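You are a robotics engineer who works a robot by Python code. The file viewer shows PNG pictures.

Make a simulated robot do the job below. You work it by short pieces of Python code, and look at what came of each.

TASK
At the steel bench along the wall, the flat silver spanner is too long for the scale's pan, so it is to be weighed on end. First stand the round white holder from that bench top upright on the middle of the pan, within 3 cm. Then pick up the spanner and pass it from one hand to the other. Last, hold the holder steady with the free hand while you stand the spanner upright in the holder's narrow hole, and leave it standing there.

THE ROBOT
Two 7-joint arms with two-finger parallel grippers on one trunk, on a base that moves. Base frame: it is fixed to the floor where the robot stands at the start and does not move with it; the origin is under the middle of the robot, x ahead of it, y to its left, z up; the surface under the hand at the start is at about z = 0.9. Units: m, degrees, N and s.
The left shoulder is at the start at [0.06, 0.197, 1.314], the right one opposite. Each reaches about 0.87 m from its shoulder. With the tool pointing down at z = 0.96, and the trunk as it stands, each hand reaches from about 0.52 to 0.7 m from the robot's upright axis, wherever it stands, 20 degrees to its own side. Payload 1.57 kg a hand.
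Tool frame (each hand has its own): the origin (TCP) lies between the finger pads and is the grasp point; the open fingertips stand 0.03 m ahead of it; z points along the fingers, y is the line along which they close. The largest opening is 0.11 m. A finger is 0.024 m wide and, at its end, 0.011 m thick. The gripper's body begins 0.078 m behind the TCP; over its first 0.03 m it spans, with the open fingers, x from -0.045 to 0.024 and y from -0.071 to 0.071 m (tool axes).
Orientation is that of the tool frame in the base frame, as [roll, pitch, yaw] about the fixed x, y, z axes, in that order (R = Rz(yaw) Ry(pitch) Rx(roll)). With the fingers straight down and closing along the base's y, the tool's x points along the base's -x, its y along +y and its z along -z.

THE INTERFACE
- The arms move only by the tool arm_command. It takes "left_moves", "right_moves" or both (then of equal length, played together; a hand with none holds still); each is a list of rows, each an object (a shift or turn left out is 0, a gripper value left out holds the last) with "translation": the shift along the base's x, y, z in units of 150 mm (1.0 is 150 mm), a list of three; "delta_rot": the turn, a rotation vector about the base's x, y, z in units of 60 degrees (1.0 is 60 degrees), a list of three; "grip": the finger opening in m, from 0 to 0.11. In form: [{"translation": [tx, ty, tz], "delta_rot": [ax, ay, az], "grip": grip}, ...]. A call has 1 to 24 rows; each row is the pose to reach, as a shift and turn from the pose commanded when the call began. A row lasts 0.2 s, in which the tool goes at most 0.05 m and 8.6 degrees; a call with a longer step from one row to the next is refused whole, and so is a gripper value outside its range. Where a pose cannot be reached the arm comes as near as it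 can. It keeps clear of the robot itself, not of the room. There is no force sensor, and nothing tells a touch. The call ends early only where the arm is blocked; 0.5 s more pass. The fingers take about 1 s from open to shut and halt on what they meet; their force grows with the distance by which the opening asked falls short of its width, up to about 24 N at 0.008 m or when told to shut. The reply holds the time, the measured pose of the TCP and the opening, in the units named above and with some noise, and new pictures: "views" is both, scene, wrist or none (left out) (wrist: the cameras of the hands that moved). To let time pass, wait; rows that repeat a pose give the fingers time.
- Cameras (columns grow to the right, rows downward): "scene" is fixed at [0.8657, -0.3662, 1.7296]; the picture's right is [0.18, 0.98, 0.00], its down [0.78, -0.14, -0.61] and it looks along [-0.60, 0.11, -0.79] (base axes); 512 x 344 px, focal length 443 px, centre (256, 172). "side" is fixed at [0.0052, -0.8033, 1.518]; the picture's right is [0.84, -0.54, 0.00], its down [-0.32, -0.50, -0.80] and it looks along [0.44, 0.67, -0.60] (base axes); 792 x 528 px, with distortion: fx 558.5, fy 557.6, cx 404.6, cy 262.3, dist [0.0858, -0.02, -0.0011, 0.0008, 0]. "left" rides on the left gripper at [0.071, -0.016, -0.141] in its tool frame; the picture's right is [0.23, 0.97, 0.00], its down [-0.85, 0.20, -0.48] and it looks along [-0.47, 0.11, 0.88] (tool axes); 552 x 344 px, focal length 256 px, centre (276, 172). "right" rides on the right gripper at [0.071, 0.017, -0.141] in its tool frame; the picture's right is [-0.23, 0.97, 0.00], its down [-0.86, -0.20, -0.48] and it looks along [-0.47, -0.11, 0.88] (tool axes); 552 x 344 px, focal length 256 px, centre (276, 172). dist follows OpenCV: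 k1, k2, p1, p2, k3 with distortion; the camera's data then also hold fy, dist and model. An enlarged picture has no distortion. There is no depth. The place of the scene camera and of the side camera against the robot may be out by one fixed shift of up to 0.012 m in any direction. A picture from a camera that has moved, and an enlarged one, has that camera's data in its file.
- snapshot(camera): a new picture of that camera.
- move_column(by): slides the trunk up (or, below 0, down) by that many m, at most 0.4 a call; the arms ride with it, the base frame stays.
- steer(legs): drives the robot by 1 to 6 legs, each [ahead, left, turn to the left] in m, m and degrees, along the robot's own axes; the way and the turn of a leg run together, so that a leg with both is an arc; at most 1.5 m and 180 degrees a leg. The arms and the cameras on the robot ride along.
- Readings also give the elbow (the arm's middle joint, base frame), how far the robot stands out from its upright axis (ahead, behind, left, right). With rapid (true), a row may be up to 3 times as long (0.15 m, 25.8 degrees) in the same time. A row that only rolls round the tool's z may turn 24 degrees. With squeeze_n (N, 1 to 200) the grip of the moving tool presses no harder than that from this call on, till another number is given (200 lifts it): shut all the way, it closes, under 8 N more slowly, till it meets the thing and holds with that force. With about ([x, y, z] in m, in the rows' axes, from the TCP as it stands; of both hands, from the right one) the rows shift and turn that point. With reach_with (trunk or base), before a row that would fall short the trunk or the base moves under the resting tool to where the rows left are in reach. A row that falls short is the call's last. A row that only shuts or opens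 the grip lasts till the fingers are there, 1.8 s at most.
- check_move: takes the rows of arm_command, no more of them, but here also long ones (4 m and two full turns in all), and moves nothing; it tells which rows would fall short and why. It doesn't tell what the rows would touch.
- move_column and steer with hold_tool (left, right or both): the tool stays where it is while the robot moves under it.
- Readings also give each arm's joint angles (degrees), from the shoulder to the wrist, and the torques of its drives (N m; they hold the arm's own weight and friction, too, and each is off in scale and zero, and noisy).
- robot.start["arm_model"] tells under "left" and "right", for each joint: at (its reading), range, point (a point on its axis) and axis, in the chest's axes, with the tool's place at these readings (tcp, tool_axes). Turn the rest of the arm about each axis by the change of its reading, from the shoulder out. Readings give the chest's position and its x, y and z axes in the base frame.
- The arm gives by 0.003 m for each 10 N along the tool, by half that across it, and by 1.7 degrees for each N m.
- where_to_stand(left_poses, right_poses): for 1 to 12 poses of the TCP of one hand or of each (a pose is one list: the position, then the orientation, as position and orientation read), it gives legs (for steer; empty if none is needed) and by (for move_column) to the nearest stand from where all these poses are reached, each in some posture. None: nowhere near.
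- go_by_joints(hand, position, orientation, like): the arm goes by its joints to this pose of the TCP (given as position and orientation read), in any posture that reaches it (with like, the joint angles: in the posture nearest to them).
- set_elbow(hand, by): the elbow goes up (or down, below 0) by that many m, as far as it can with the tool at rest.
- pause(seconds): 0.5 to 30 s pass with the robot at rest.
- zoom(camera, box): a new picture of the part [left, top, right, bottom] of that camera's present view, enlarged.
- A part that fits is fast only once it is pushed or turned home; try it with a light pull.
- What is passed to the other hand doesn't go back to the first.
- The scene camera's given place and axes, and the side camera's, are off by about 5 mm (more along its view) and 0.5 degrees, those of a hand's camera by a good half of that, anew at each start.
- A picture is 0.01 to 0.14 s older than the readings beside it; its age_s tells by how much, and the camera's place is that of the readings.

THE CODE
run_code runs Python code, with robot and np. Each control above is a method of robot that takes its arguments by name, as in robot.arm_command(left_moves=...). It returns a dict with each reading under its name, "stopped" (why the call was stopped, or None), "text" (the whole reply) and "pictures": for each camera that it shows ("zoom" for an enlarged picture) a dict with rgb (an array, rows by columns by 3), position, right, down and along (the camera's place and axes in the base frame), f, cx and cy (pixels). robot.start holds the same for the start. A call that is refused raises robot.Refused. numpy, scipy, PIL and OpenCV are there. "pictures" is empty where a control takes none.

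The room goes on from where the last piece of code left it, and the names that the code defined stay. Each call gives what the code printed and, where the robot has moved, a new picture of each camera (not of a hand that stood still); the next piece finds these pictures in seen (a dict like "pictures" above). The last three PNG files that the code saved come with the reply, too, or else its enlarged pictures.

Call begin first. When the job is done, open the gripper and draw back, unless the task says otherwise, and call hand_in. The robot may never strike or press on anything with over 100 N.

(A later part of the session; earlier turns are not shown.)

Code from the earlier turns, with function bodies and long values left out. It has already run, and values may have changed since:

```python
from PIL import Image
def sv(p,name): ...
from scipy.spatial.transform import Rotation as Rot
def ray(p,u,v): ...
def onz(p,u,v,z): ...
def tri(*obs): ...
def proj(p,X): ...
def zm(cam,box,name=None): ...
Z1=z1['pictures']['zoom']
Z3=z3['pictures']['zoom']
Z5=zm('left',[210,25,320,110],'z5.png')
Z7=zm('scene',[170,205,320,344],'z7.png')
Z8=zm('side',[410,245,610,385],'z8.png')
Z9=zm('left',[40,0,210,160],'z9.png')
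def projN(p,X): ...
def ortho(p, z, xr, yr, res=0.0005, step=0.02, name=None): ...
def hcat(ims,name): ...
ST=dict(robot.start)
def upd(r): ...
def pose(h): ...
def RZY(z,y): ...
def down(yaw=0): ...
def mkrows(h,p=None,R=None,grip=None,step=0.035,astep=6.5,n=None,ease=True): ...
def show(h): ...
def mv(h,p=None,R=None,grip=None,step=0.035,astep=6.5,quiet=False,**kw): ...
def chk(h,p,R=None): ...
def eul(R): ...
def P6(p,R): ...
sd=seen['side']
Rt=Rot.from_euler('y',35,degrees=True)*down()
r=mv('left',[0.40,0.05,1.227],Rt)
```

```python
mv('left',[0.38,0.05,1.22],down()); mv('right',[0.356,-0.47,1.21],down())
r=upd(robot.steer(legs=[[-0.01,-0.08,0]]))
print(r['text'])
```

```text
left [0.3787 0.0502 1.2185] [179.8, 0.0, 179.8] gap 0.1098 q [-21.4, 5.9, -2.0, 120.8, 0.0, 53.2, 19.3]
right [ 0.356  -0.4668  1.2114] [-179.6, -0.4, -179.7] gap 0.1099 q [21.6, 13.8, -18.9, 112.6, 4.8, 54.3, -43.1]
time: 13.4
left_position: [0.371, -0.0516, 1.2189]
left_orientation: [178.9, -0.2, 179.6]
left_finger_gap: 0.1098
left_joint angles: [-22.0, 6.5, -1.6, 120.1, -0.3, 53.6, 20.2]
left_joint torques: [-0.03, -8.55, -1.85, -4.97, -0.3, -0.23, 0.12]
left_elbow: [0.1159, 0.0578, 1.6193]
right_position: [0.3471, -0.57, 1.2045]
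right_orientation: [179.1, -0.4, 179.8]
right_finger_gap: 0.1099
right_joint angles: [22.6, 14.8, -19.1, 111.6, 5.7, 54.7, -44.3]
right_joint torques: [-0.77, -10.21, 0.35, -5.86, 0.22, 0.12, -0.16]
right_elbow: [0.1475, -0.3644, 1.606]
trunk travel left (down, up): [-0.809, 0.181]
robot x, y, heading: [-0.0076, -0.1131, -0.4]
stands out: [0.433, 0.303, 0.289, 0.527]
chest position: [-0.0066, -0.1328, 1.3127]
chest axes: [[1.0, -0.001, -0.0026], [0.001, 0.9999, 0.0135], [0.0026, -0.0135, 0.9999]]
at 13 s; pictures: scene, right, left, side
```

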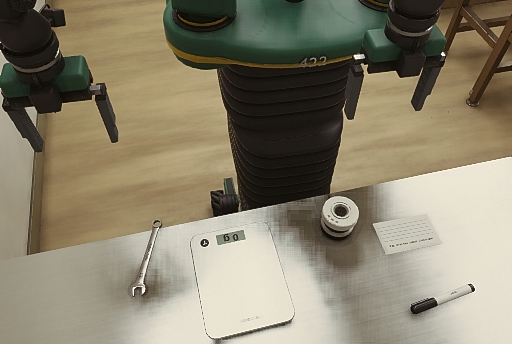

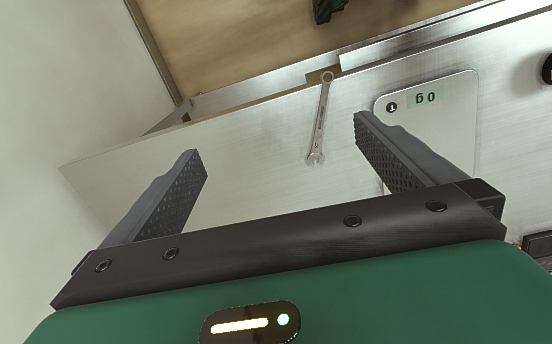

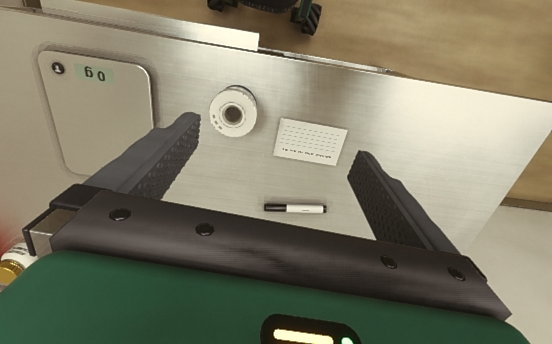

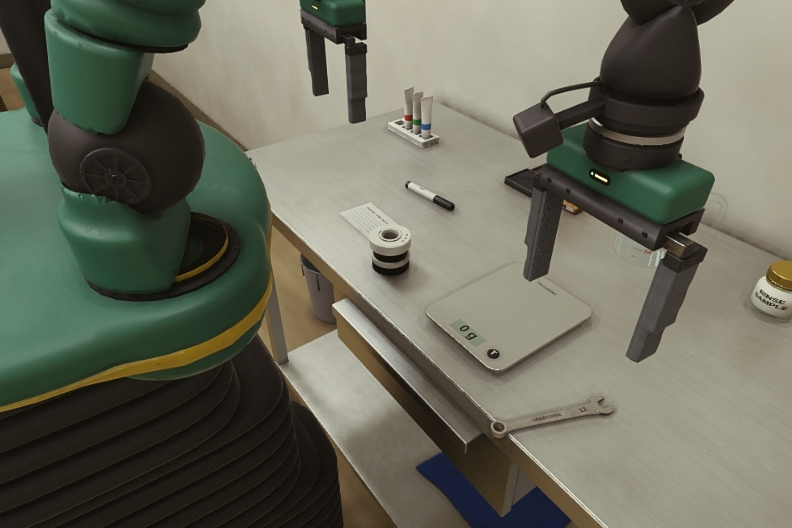

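```python
for i in range(2):
    r=upd(robot.pause(seconds=4));print(ST['robot x, y, heading'],ST['chest axes'][2])
    r=upd(robot.steer(legs=[[0.003,-0.07,0]]));print(r['stopped'],ST['robot x, y, heading'],ST['chest axes'][2])
    if r['stopped']:break
for i in range(8):
    r=upd(robot.pause(seconds=0.7));print(ST['robot x, y, heading'],ST['chest position'],ST['chest axes'][2])
print(r['text'])
```

```text
[-0.0087, -0.1148, -0.0] [0.0015, 0.0012, 1.0]
None [-0.0058, -0.1933, -0.1] [0.0031, -0.0095, 1.0]
[-0.0058, -0.193, -0.1] [0.0015, 0.0002, 1.0]
None [-0.0024, -0.2623, -0.4] [0.0029, -0.0093, 1.0]
[-0.0007, -0.26, -0.2] [-0.0007, -0.2459, 1.314] [0.0024, 0.0104, 0.9999]
[-0.0021, -0.2569, 0.1] [-0.0009, -0.2472, 1.3136] [0.0014, 0.0088, 1.0]
[0.0009, -0.2602, 0.0] [-0.0012, -0.2654, 1.3125] [0.0014, -0.0035, 1.0]
[-0.0032, -0.2667, -0.2] [-0.0011, -0.2702, 1.313] [0.0015, -0.0068, 1.0]
[-0.0032, -0.2662, -0.2] [-0.002, -0.2644, 1.3126] [0.0017, -0.002, 1.0]
[-0.0011, -0.2611, -0.2] [-0.0008, -0.2594, 1.3129] [0.0016, 0.0008, 1.0]
[-0.0011, -0.2613, -0.2] [-0.0012, -0.2614, 1.3128] [0.0015, -0.0006, 1.0]
[-0.0011, -0.2615, -0.2] [-0.0003, -0.2628, 1.3136] [0.0015, -0.0012, 1.0]
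time: 30.4
left_position: [0.3772, -0.1865, 1.2184]
left_orientation: [179.7, -0.2, 179.8]
left_finger_gap: 0.1098
left_joint angles: [-22.2, 6.6, -1.4, 120.0, -0.1, 53.5, 20.7]
left_joint torques: [-0.48, -8.77, -1.0, -4.5, -0.08, -0.32, -0.14]
left_elbow: [0.1223, -0.0885, 1.6203]
right_position: [0.3504, -0.7067, 1.2087]
right_orientation: [-180.0, -0.5, 179.7]
right_finger_gap: 0.1099
right_joint angles: [23.0, 15.2, -19.2, 111.6, 5.7, 54.4, -44.7]
right_joint torques: [-0.88, -11.13, -0.65, -5.09, -0.12, -0.07, 0.06]
right_elbow: [0.1575, -0.5163, 1.6034]
trunk travel left (down, up): [-0.809, 0.181]
robot x, y, heading: [-0.0011, -0.2615, -0.2]
stands out: [0.432, 0.307, 0.288, 0.515]
chest position: [-0.0003, -0.2628, 1.3136]
chest axes: [[1.0, -0.0032, -0.0015], [0.0032, 1.0, 0.0012], [0.0015, -0.0012, 1.0]]
at 30 s; pictures: scene, right, left, side
```

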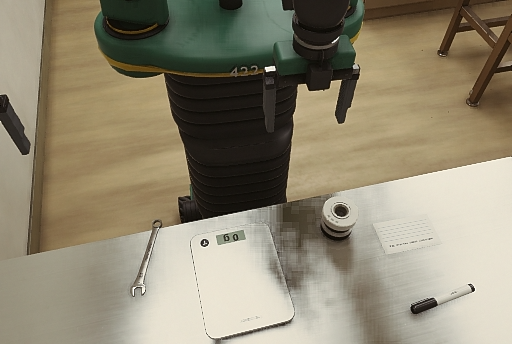

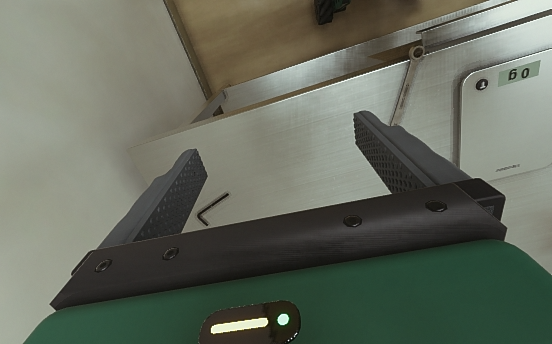

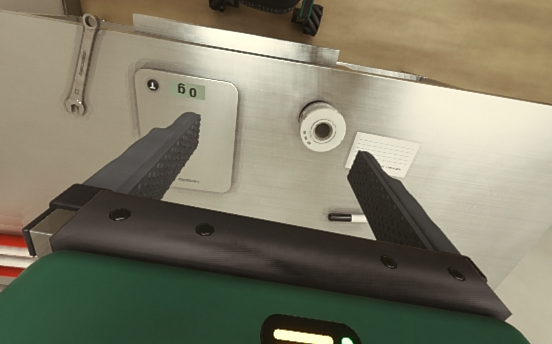

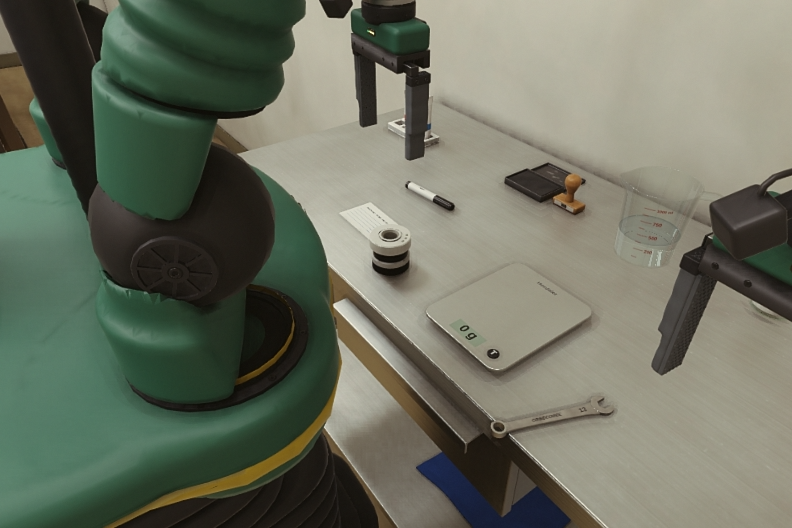

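```python
L1=seen['left']
print(chk('left',[0.423,-0.097,0.96],down()))
print(chk('left',[0.508,-0.323,0.98],down()))
print(chk('left',[0.508,-0.323,1.18],down()))
def settle(s=2.0):
    upd(robot.pause(seconds=s))
def snap(cam,name=None):
    r=upd(robot.snapshot(camera=cam));p=r['pictures'][cam]
    if name: sv(p,name)
    return p
Za=zm('left',[280,90,370,165],'z1.png')
mv('left',[0.423,-0.097,1.06],down());settle();show('left')
Zb=zm('left',[180,20,380,170],'z2.png')
```

```text
every row is in reach
every row is in reach
every row is in reach
left [ 0.4228 -0.0971  1.0615] [179.9, 0.0, 179.6] gap 0.1098 q [-7.7, 30.8, -3.3, 121.6, 3.6, 27.5, 1.6]
left [ 0.4226 -0.0971  1.0616] [179.9, 0.0, 179.6] gap 0.1098 q [-7.7, 30.8, -3.3, 121.6, 3.6, 27.5, 1.6]
at 35 s; pictures: scene, left, side, z1.png, z2.png
```

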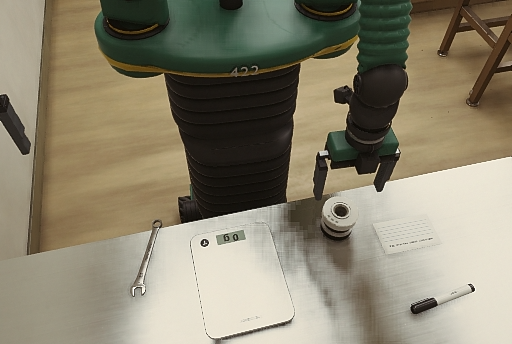

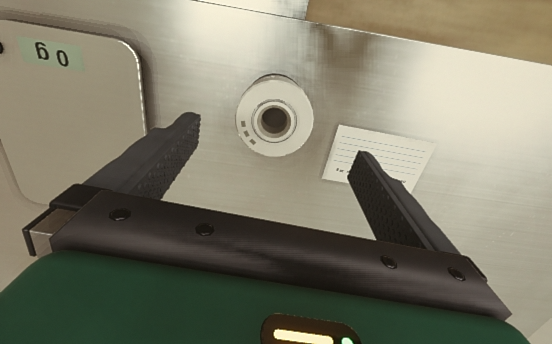

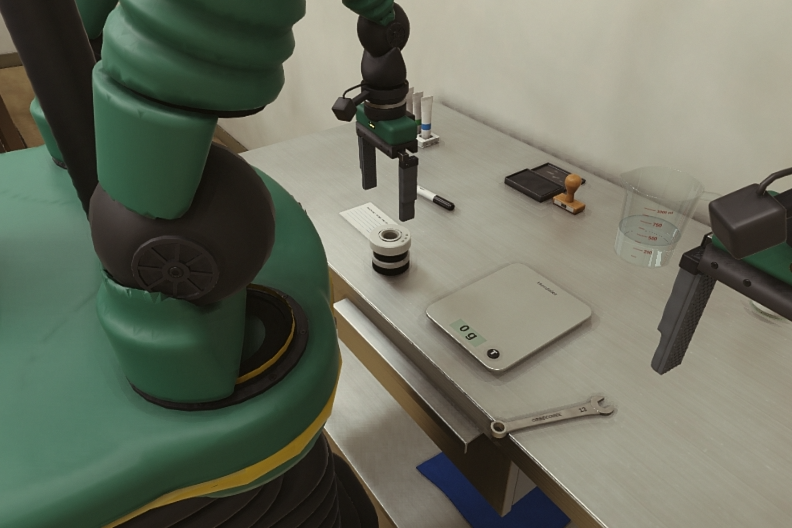

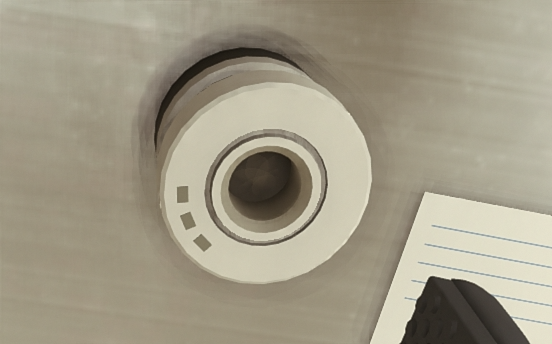

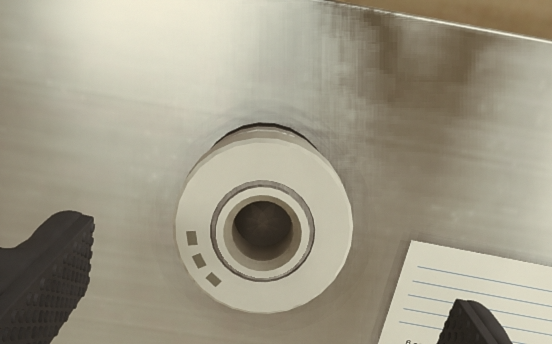

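```python
print('mid mark',tri((Z5,194.5,215),(Za,188,220),(Zb,199,261)))
print('mid mark fixed',tri((Z1,488,222),(Z3,180,170)))
print('card corner',tri((Z5,458,225),(Za,425,192),(Zb,411,241)))
print('card corner fixed',tri((Z1,275,231),(Z3,354,187)))
print('hole',tri((Z5,267.5,180),(Za,267,188),(Zb,262.5,233)))
hcat([ortho(p,0.964,(0.37,0.48),(-0.15,-0.05),0.0003,0.01) for p in (Za,Zb,Z5)],'o3.png')
```

```text
mid mark (array([ 0.4402, -0.1208,  0.9689]), [0.0011, 0.0005, 0.001])
mid mark fixed (array([ 0.4409, -0.1356,  0.9745]), [0.0012, 0.0012])
card corner (array([ 0.43  , -0.016 ,  0.9032]), [0.0009, 0.0003, 0.0008])
card corner fixed (array([ 0.4285, -0.0317,  0.9135]), [0.0047, 0.0047])
hole (array([ 0.4226, -0.0974,  0.9692]), [0.0011, 0.0004, 0.0009])
at 35 s; pictures: o3.png
```

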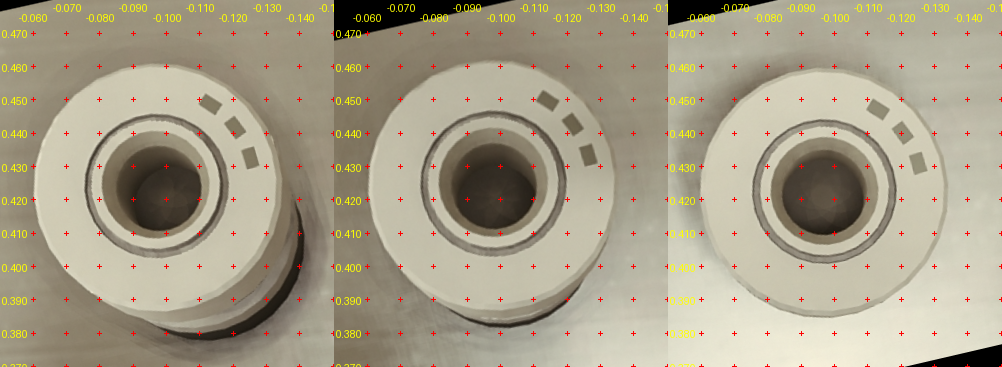

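```python
Zc=zm('left',[0,10,150,110],'z1.png')
mv('left',[0.4226,-0.0975,1.0],down(),step=0.025)
mv('left',[0.4226,-0.0975,0.963],down(),step=0.015);settle(1);show('left')
a=zm('side',[330,170,450,290],'z2.png')
```

```text
left [ 0.4223 -0.0991  0.9994] [179.9, 0.3, -179.8] gap 0.1098 q [-7.2, 41.1, -2.2, 120.2, 4.5, 18.4, 1.6]
left [ 0.4242 -0.0971  0.9633] [-179.9, -0.1, 179.8] gap 0.1098 q [-5.8, 47.6, -1.3, 117.7, 4.4, 14.7, 0.5]
left [ 0.4235 -0.0955  0.9619] [-179.8, -0.2, -180.0] gap 0.1098 q [-5.7, 47.6, -1.2, 117.8, 4.5, 14.7, 0.5]
at 38 s; pictures: scene, left, side, z1.png, z2.png
```

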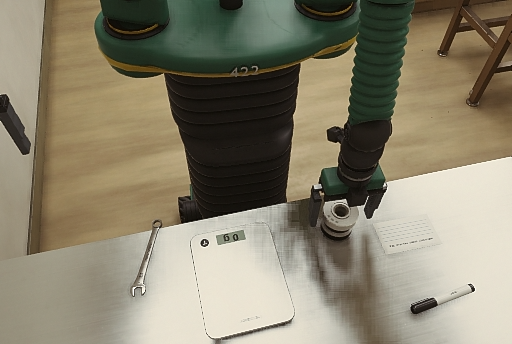

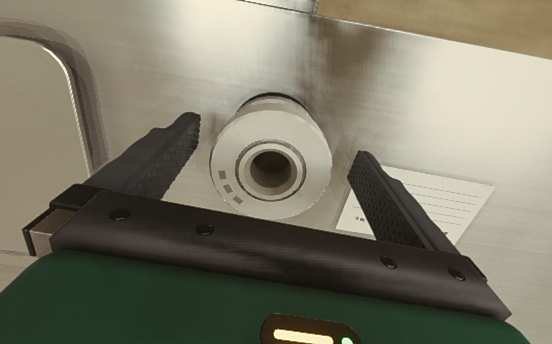

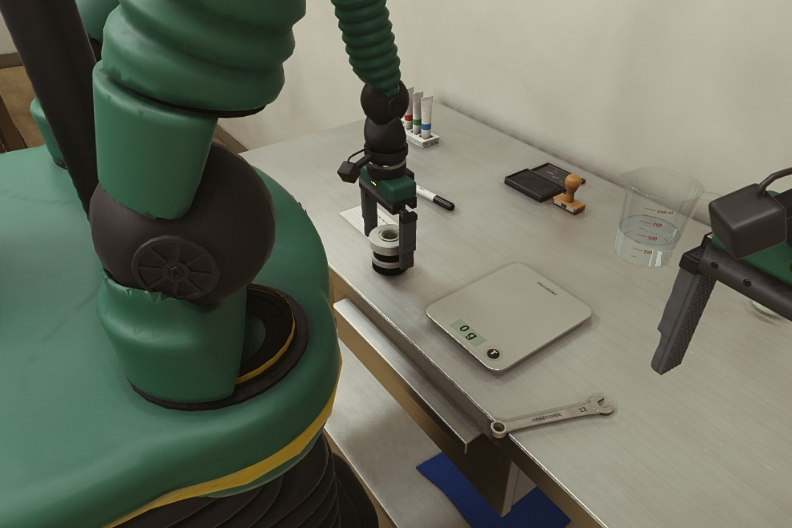

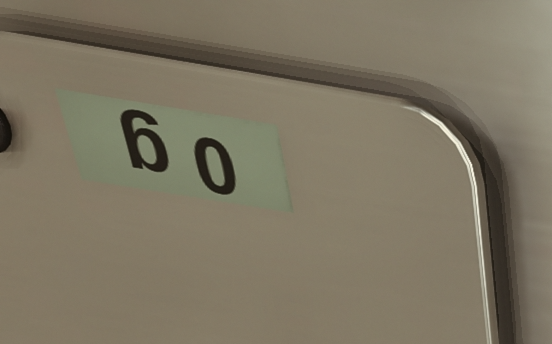

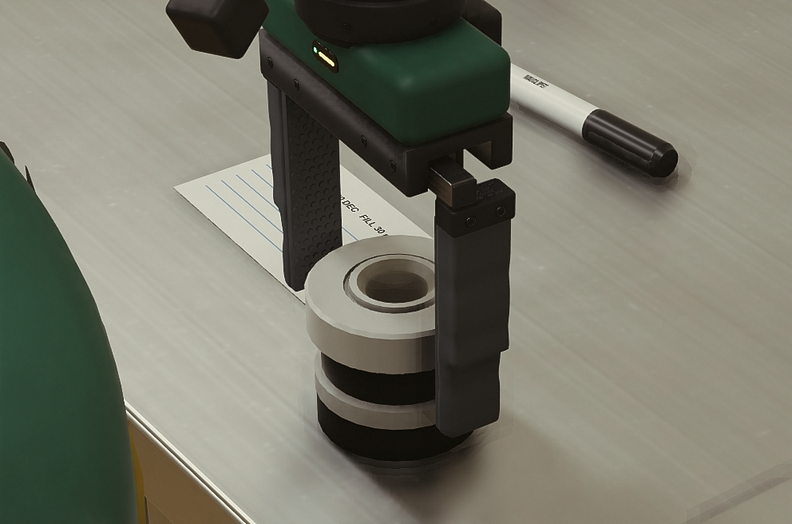

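```python
print('0 digit',tri((Z9,264.5,63),(Zc,215,165.5)), tri((Z9,264.5,63),(Zc,215,165.5),(L1,193,91.5)))
print('fixed 0',tri((Z8,228,312),(Z7,233.5,80.5)))
def grip(h,g,n=1,**kw):
    r=upd(robot.arm_command(**{h+'_moves':[{'grip':g}]*n},**kw));show(h);return r
mv('left',[0.4226,-0.0975,0.962],down())
grip('left',0.085);grip('left',0.06,n=3)
zg=pose('left')[0][2]
Zg=zm('left',[190,80,350,230])
mv('left',[0.4226,-0.0975,1.03],down(),step=0.015);settle(1);show('left')
Zh=zm('left',[190,80,350,230])
hcat([Image.fromarray(Zg['rgb']),Image.fromarray(Zh['rgb'])],'z1.png')
```

```text
0 digit (array([ 0.4191, -0.3105,  0.9295]), [0.0001, 0.0001]) (array([ 0.42  , -0.3163,  0.9202]), [0.001, 0.0014, 0.0013])
fixed 0 (array([ 0.421 , -0.3283,  0.926 ]), [0.0004, 0.0004])
left [ 0.4231 -0.0987  0.9623] [-179.9, -0.2, -180.0] gap 0.1098 q [-6.0, 47.5, -1.3, 118.0, 4.6, 14.5, 0.7]
left [ 0.4234 -0.0985  0.9621] [-179.9, -0.2, -180.0] gap 0.0849 q [-6.1, 47.6, -1.4, 117.9, 4.6, 14.6, 0.8]
left [ 0.4233 -0.0991  0.9627] [-179.9, -0.3, -180.0] gap 0.0731 q [-6.2, 47.5, -1.4, 117.9, 4.6, 14.8, 0.9]
left [ 0.4209 -0.0956  1.0317] [-179.9, 0.0, 179.9] gap 0.0731 q [-7.0, 35.5, -2.5, 121.6, 4.0, 22.7, 1.4]
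left [ 0.4214 -0.0956  1.0313] [-179.9, 0.0, 179.9] gap 0.0731 q [-6.9, 35.6, -2.4, 121.6, 4.0, 22.7, 1.3]
at 42 s; pictures: scene, left, side, z1.png
```

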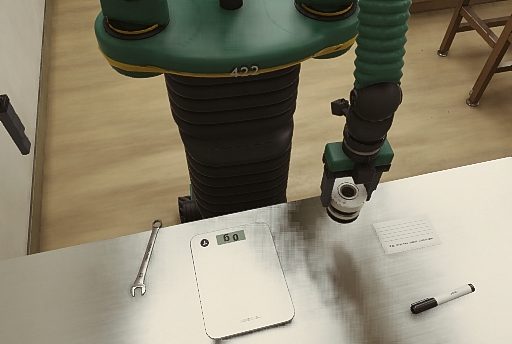

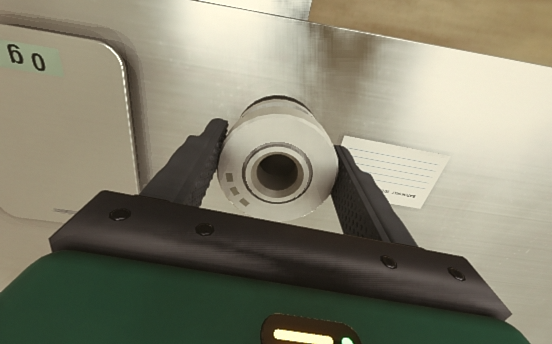

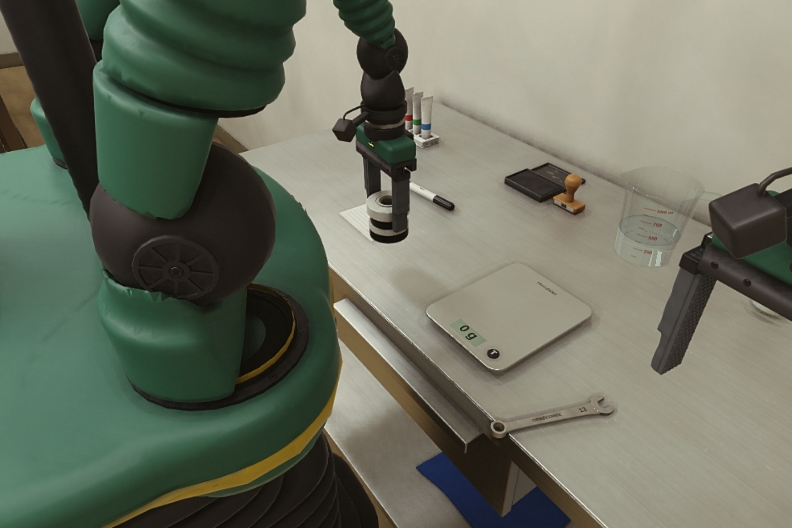

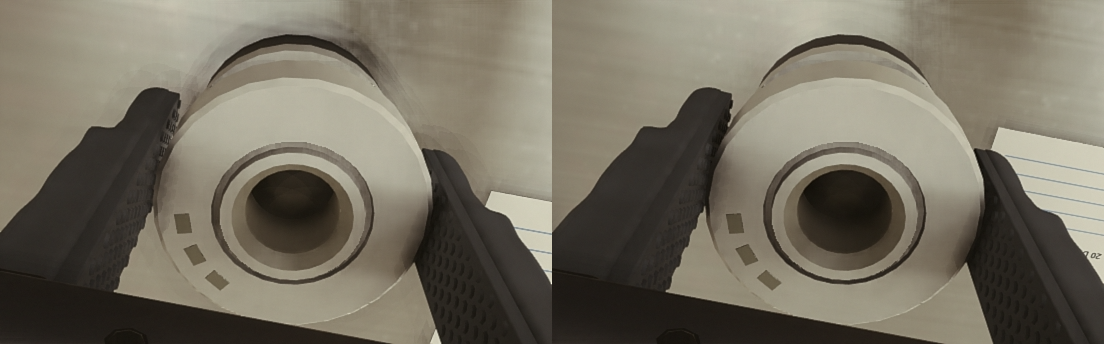

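```python
Zd=zm('left',[0,10,120,100])
mv('left',[0.510,-0.323,1.03],down(),step=0.02);settle(3);show('left')
Le=snap('left')
Ze=zm('left',[200,0,400,110])
hcat([Image.fromarray(Zd['rgb']),Image.fromarray(Ze['rgb'])],'z1.png')
```

```text
left [ 0.5083 -0.3246  1.0278] [-179.9, 0.5, 179.9] gap 0.0731 q [-29.7, 53.8, 0.3, 81.1, -0.7, 44.5, 30.5]
left [ 0.5085 -0.3244  1.0278] [-179.9, 0.5, 179.9] gap 0.0731 q [-29.7, 53.9, 0.3, 81.1, -0.7, 44.5, 30.5]
at 48 s; pictures: scene, left, side, z1.png
```

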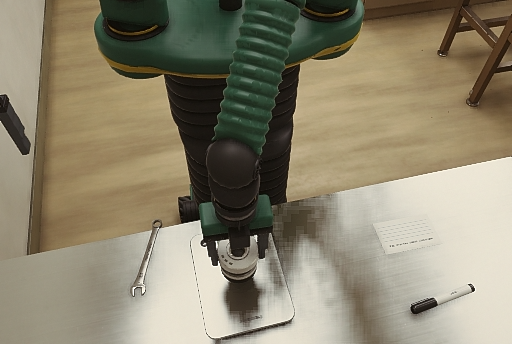

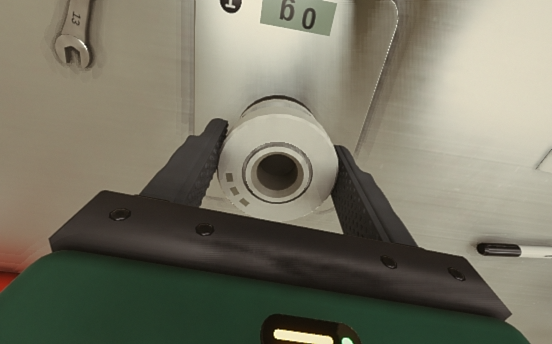

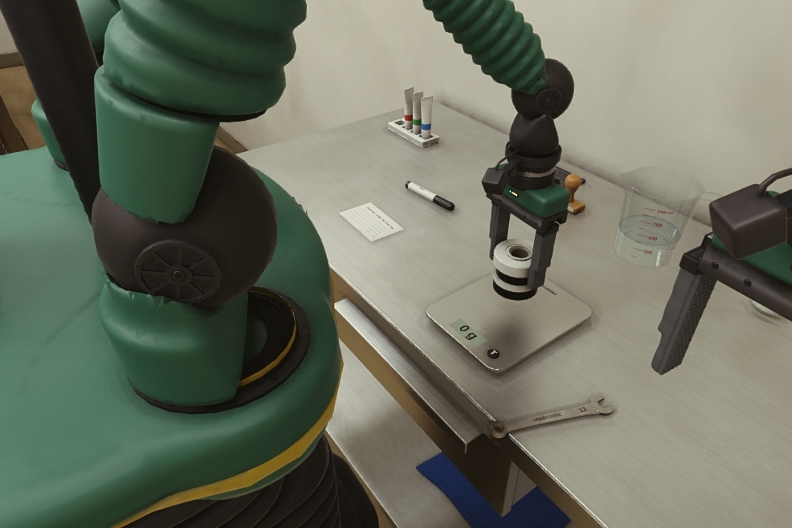

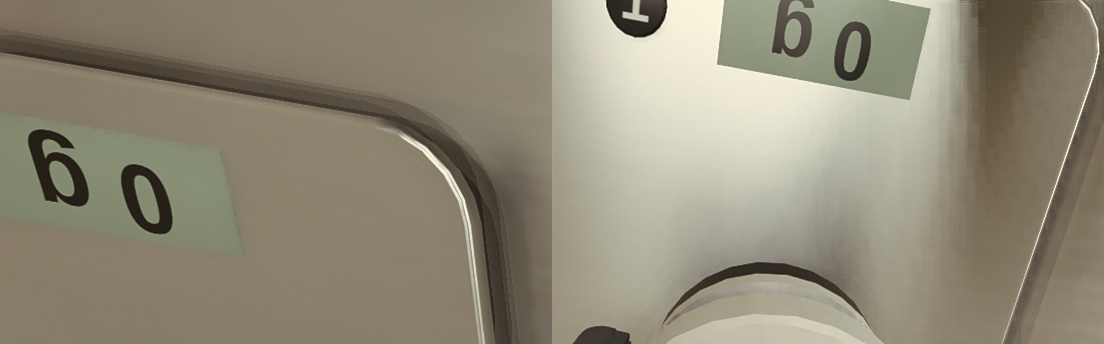

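```python
print('0 digit',tri((Zd,147,199),(Ze,300,51)),tri((Zd,147,199),(Ze,300,51),(Zc,215,165.5),(Z9,264.5,63)))
print('corner',tri((Zd,245,255),(Ze,358,100),(Zc,294,212)))
hcat([ortho(p,0.920,(0.37,0.65),(-0.44,-0.2),0.0006) for p in (L1,Le,Z9)],'o1.png')
mv('left',[0.510,-0.323,0.990],down(),step=0.012);settle(1.5);show('left')
a=zm('side',[420,220,610,380],'z2.png')
```

```text
0 digit (array([ 0.4213, -0.3179,  0.9191]), [0.0001, 0.0001]) (array([ 0.4211, -0.3174,  0.9189]), [0.0005, 0.0005, 0.0008, 0.0016])
corner (array([ 0.4297, -0.2967,  0.9197]), [0.0005, 0.0003, 0.0001])
left [ 0.5123 -0.3226  0.9894] [179.7, 0.0, 179.8] gap 0.0731 q [-29.4, 59.3, 0.3, 78.3, -0.7, 42.3, 30.2]
left [ 0.5123 -0.3227  0.9896] [179.7, 0.0, 179.8] gap 0.0731 q [-29.4, 59.3, 0.3, 78.3, -0.7, 42.3, 30.2]
at 51 s; pictures: scene, left, side, o1.png, z2.png
```

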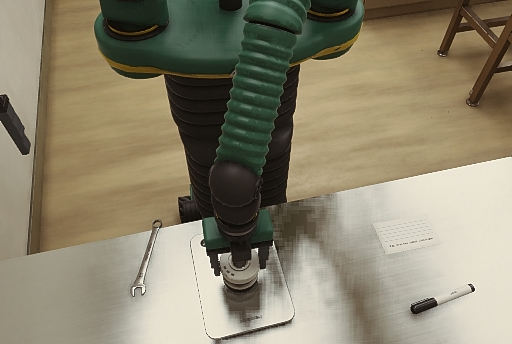

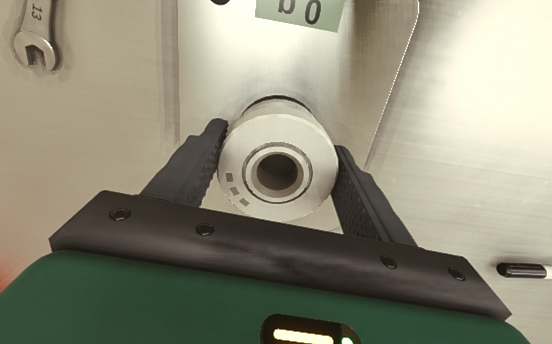

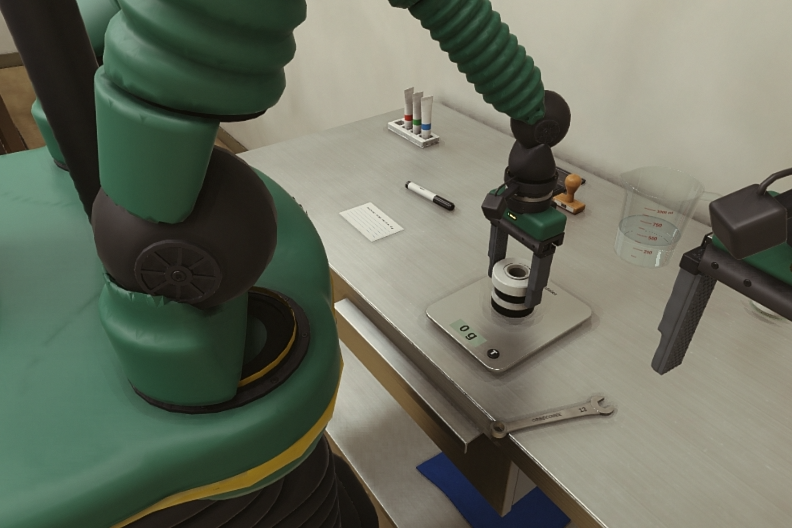

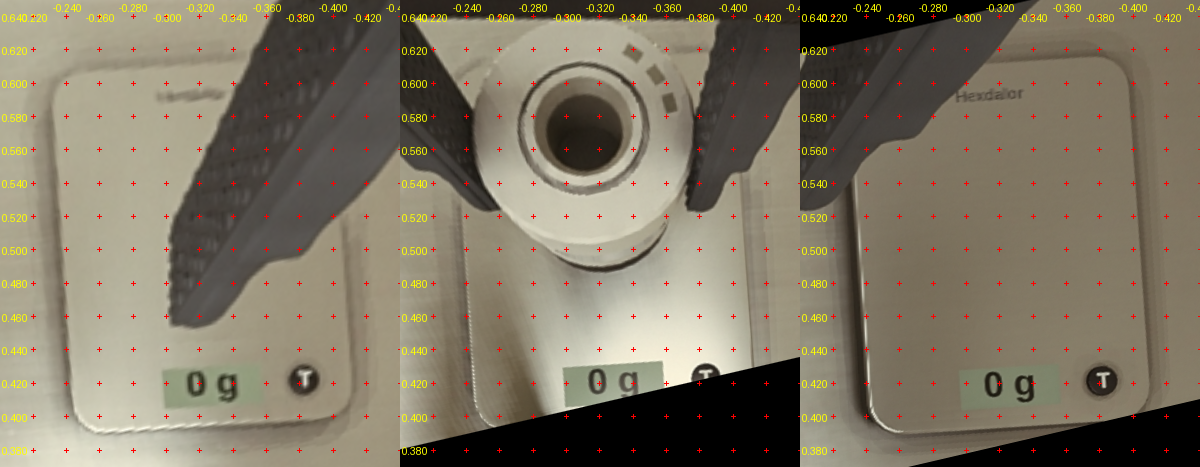

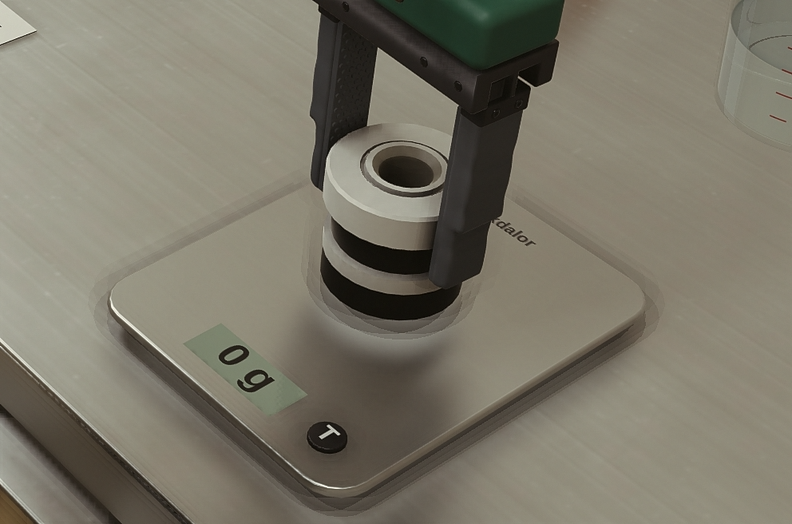

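```python
def rel(h,d,n=1,rot=(0,0,0),**kw):
    rows=[{'translation':[float(x)*(i+1)/n/0.15 for x in d],'delta_rot':[float(x)*(i+1)/n/60 for x in rot]} for i in range(n)]
    r=upd(robot.arm_command(**{h+'_moves':rows},**kw))
    if r['stopped']:print('STOPPED',r['stopped'])
    return r
def disp():
    p=zm('side',[440,310,510,356]);return Image.fromarray(p['rgb']).resize((260,172))
ims=[]
for dz in (0.005,0.002,0.002):
    rel('left',[0,0,-dz],2);settle(0.8);show('left');ims.append(disp())
hcat(ims,'z1.png')
a=zm('side',[420,220,610,380],'z2.png')
```

```text
left [ 0.5114 -0.3234  0.9844] [179.7, 0.0, 179.8] gap 0.0731 q [-29.4, 60.0, 0.3, 78.0, -0.7, 41.9, 30.1]
left [ 0.5116 -0.3228  0.9839] [179.7, 0.0, 179.8] gap 0.0731 q [-29.4, 60.1, 0.3, 78.2, -0.7, 41.6, 30.1]
left [ 0.5107 -0.3236  0.9813] [179.7, 0.0, 179.8] gap 0.0731 q [-29.5, 60.4, 0.3, 78.1, -0.7, 41.4, 30.2]
at 56 s; pictures: scene, left, side, z1.png, z2.png
```

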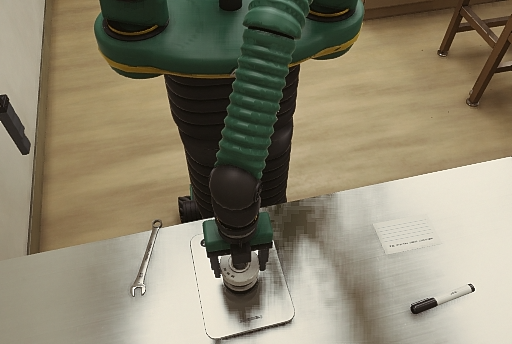

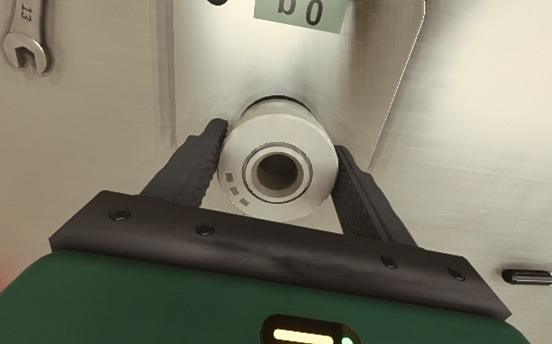

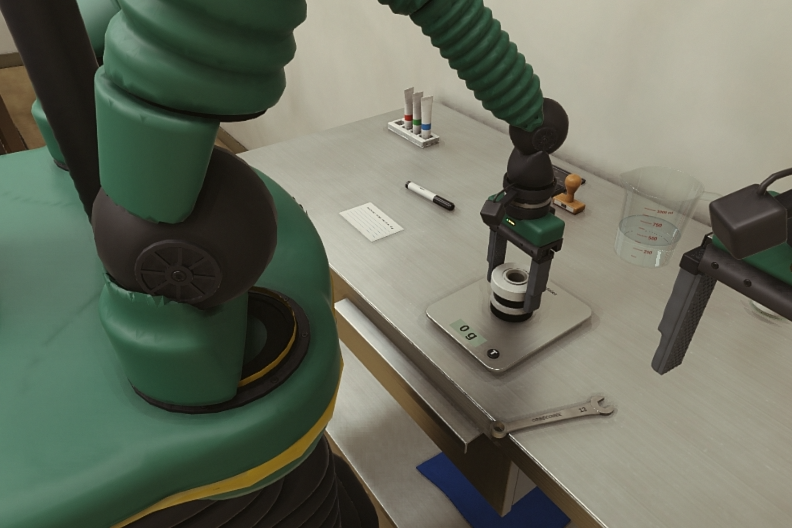

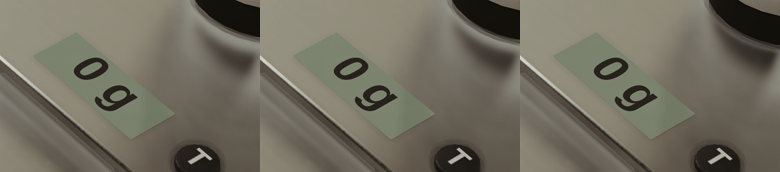

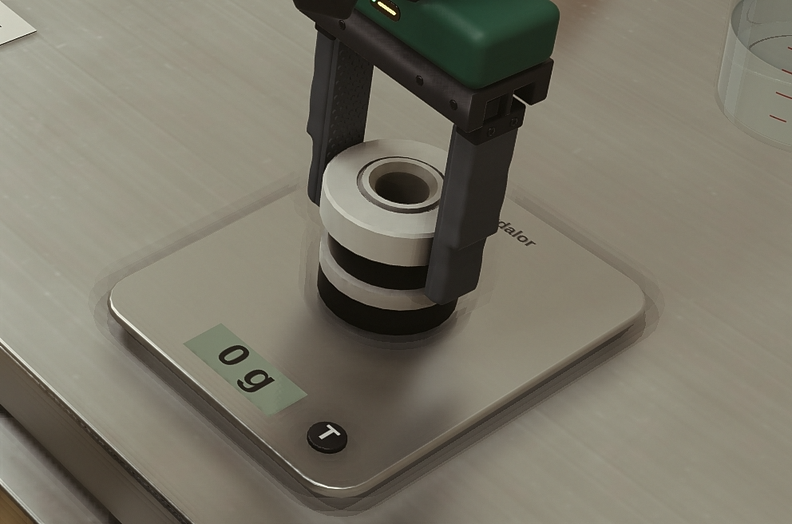

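```python
ims=[]
for dz in (0.0015,0.0015):
    rel('left',[0,0,-dz],2);settle(0.8);show('left');ims.append(disp())
hcat(ims,'z1.png')
```

```text
left [ 0.5109 -0.3235  0.9812] [179.8, -0.1, 179.8] gap 0.0731 q [-29.3, 60.6, 0.4, 77.9, -0.6, 41.5, 30.0]
left [ 0.511  -0.3234  0.9811] [179.9, -0.2, 179.8] gap 0.0731 q [-29.2, 60.6, 0.5, 77.7, -0.6, 41.6, 29.9]
at 59 s; pictures: scene, side, z1.png
```

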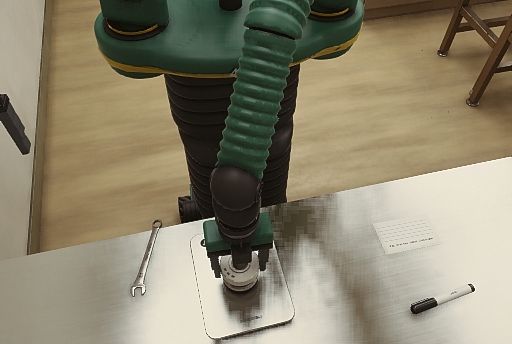

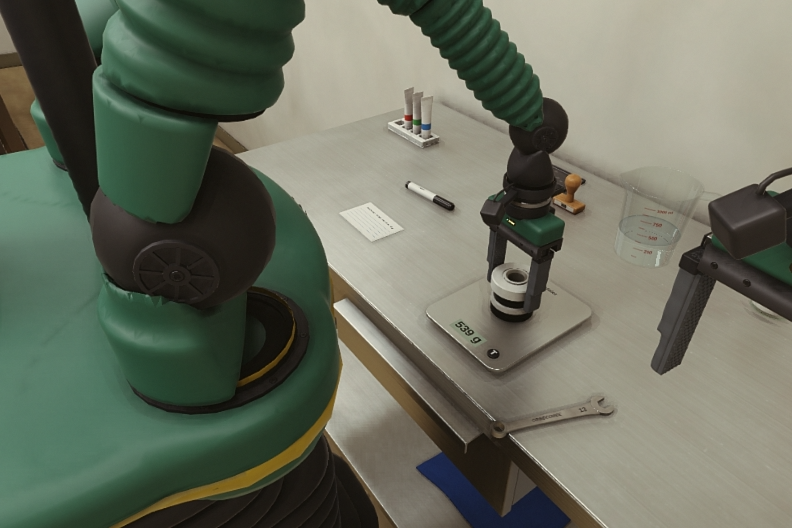

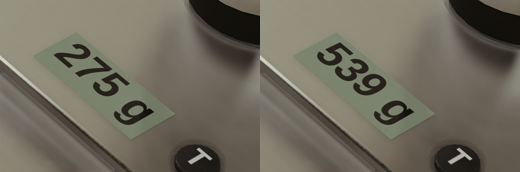

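```python
rel('left',[0,0,0.0015],2)
grip('left',0.078);grip('left',0.11,n=2)
mv('left',[0.511,-0.3234,1.08],down(),step=0.02);settle(2);show('left')
H1=zm('left',[190,40,370,180],'z1.png')
H2=zm('side',[420,220,610,380],'z2.png')
```

```text
left [ 0.5106 -0.3223  0.9803] [179.8, -0.2, 179.8] gap 0.078 q [-29.2, 60.6, 0.4, 77.9, -0.6, 41.5, 29.9]
left [ 0.5105 -0.3224  0.9805] [179.8, -0.3, 179.8] gap 0.11 q [-29.2, 60.7, 0.4, 77.7, -0.6, 41.7, 29.9]
left [ 0.5092 -0.3236  1.0795] [179.8, -0.1, -179.6] gap 0.11 q [-29.6, 48.6, 0.3, 80.3, -0.4, 51.2, 30.5]
left [ 0.5101 -0.3245  1.0785] [179.8, -0.1, -179.6] gap 0.11 q [-29.6, 48.7, 0.3, 80.2, -0.4, 51.2, 30.5]
at 64 s; pictures: scene, left, side, z1.png, z2.png
```

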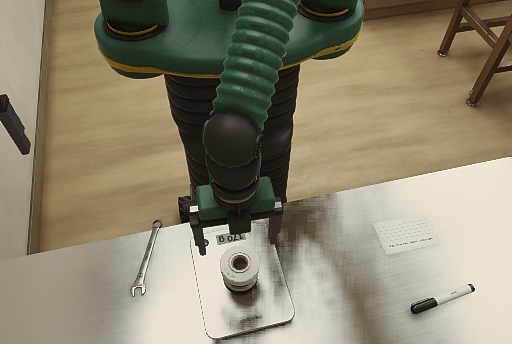

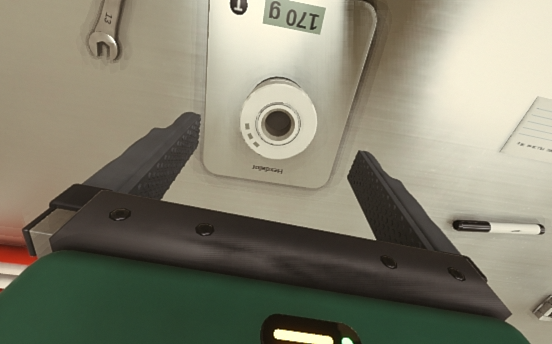

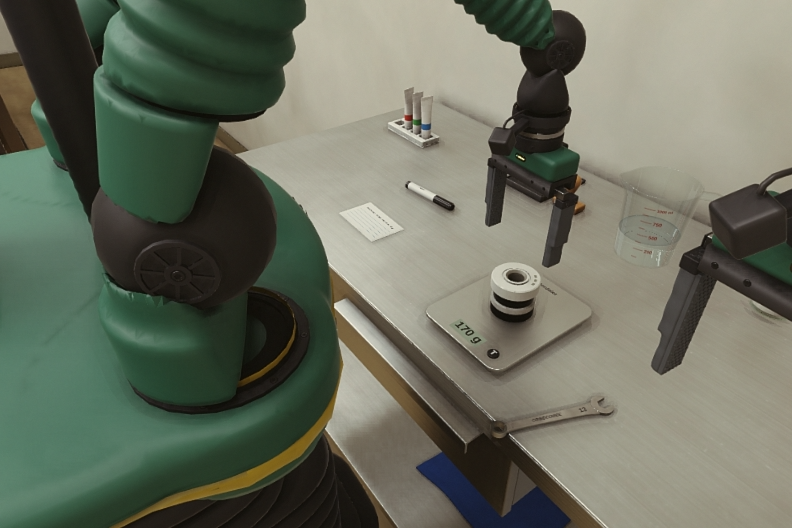

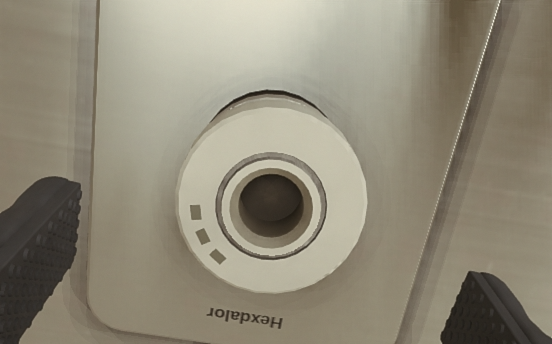

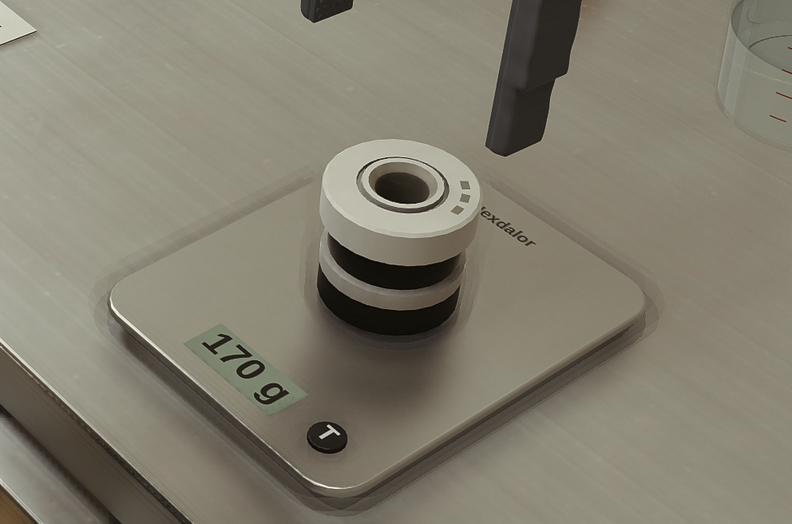

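```python
print('hole',onz(H1,271,206,0.9875))
hcat([ortho(seen['left'],0.920,(0.37,0.65),(-0.44,-0.2),0.0006),ortho(H1,0.9875,(0.46,0.56),(-0.37,-0.27),0.0003,0.01)],'o1.png')
mv('left',[0.45,-0.10,1.17],down(),step=0.03)
mv('right',[0.42,-0.56,1.10],down(-16.7),grip=0.05,step=0.03);settle(3);show('right')
Ra=zm('right',[220,20,440,220],'z1.png')
mv('right',[0.42,-0.501,1.00],down(-16.7),step=0.025);settle(3);show('right')
Rb=snap('right')
Rb=zm('right',[150,0,400,220],'z2.png')
```

```text
hole [ 0.5113 -0.3215  0.9875]
left [ 0.4515 -0.0991  1.1732] [-179.8, 0.4, 179.8] gap 0.11 q [-6.4, 19.2, -1.9, 111.8, 1.1, 48.5, 3.8]
right [ 0.4205 -0.5621  1.0996] [179.8, -0.2, 163.3] gap 0.0497 q [3.8, 26.7, -13.8, 118.6, 10.8, 35.9, -8.3]
right [ 0.4203 -0.5621  1.0998] [179.8, -0.2, 163.3] gap 0.0497 q [3.8, 26.6, -13.8, 118.6, 10.8, 35.9, -8.3]
right [ 0.4188 -0.4986  0.9992] [179.9, -0.2, 163.3] gap 0.0497 q [-0.8, 40.6, -8.0, 120.7, 15.9, 19.6, -3.7]
right [ 0.4185 -0.499   0.9991] [179.8, -0.2, 163.3] gap 0.0497 q [-0.6, 40.6, -7.9, 120.7, 16.0, 19.5, -3.8]
at 76 s; pictures: scene, right, left, side, o1.png, z1.png, z2.png
```

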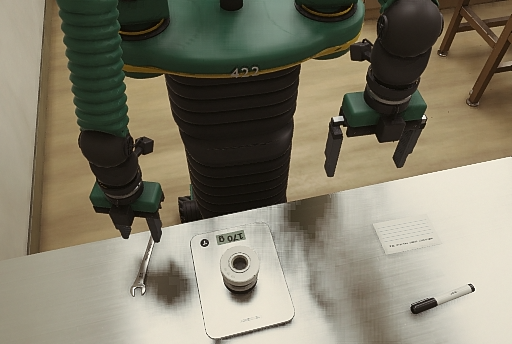

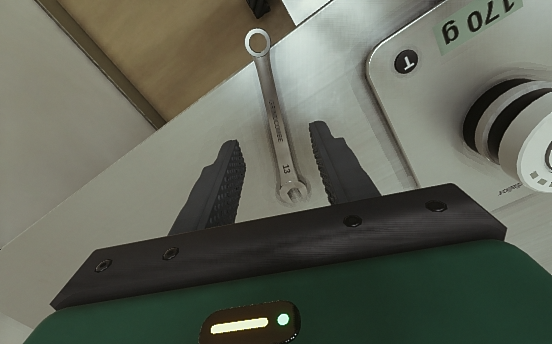

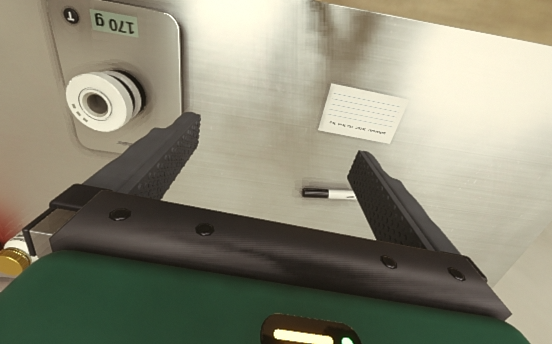

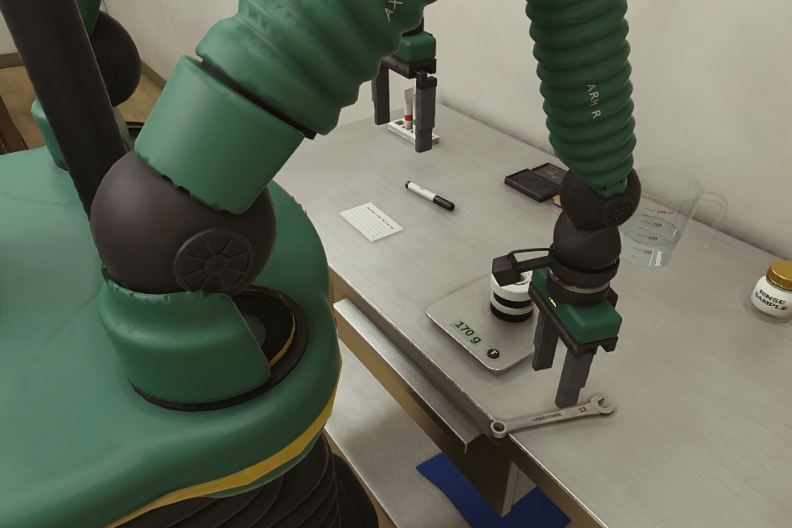

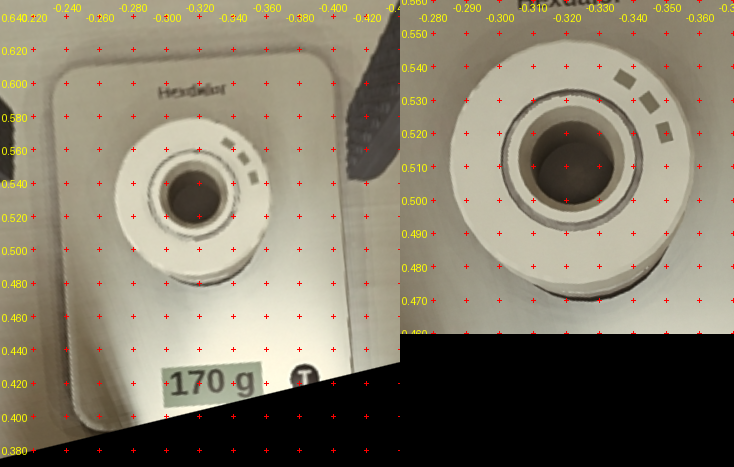

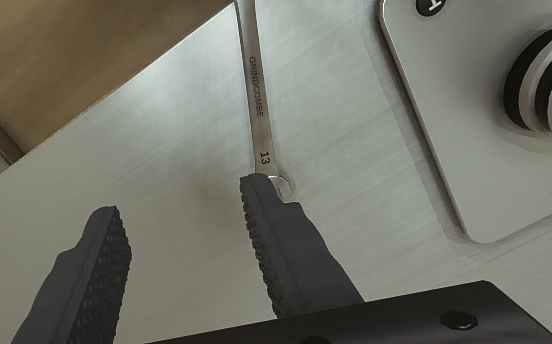

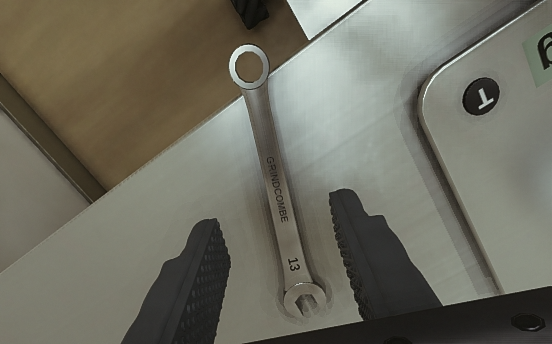

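```python
mv('right',[0.42,-0.59,0.99],down(-16.7),step=0.02);settle(2.5);show('right')
Rc=zm('right',[280,0,500,190],'z1.png')
mv('right',[0.42,-0.501,0.96],down(-16.7),step=0.02);settle(2.5);show('right')
Rd=zm('right',[170,20,390,220],'z2.png')
hcat([ortho(p,0.907,(0.32,0.54),(-0.56,-0.45),0.0003,0.01) for p in (Rb,Rc,Rd)],'o2.png')
```

```text
right [ 0.4218 -0.5905  0.9906] [-179.7, 0.4, 163.1] gap 0.0497 q [13.6, 44.0, -7.0, 115.2, 13.0, 21.0, -14.2]
right [ 0.4218 -0.5902  0.9907] [-179.7, 0.4, 163.1] gap 0.0497 q [13.5, 44.0, -7.1, 115.3, 13.0, 21.0, -14.1]
right [ 0.4199 -0.5009  0.959 ] [-179.9, 0.1, 163.1] gap 0.0497 q [1.6, 47.8, -5.5, 118.4, 16.8, 14.3, -4.8]
right [ 0.4198 -0.5012  0.9592] [179.9, 0.2, 163.1] gap 0.0497 q [1.7, 47.7, -5.5, 118.4, 16.8, 14.3, -4.9]
at 84 s; pictures: scene, right, side, z1.png, z2.png, o2.png
```

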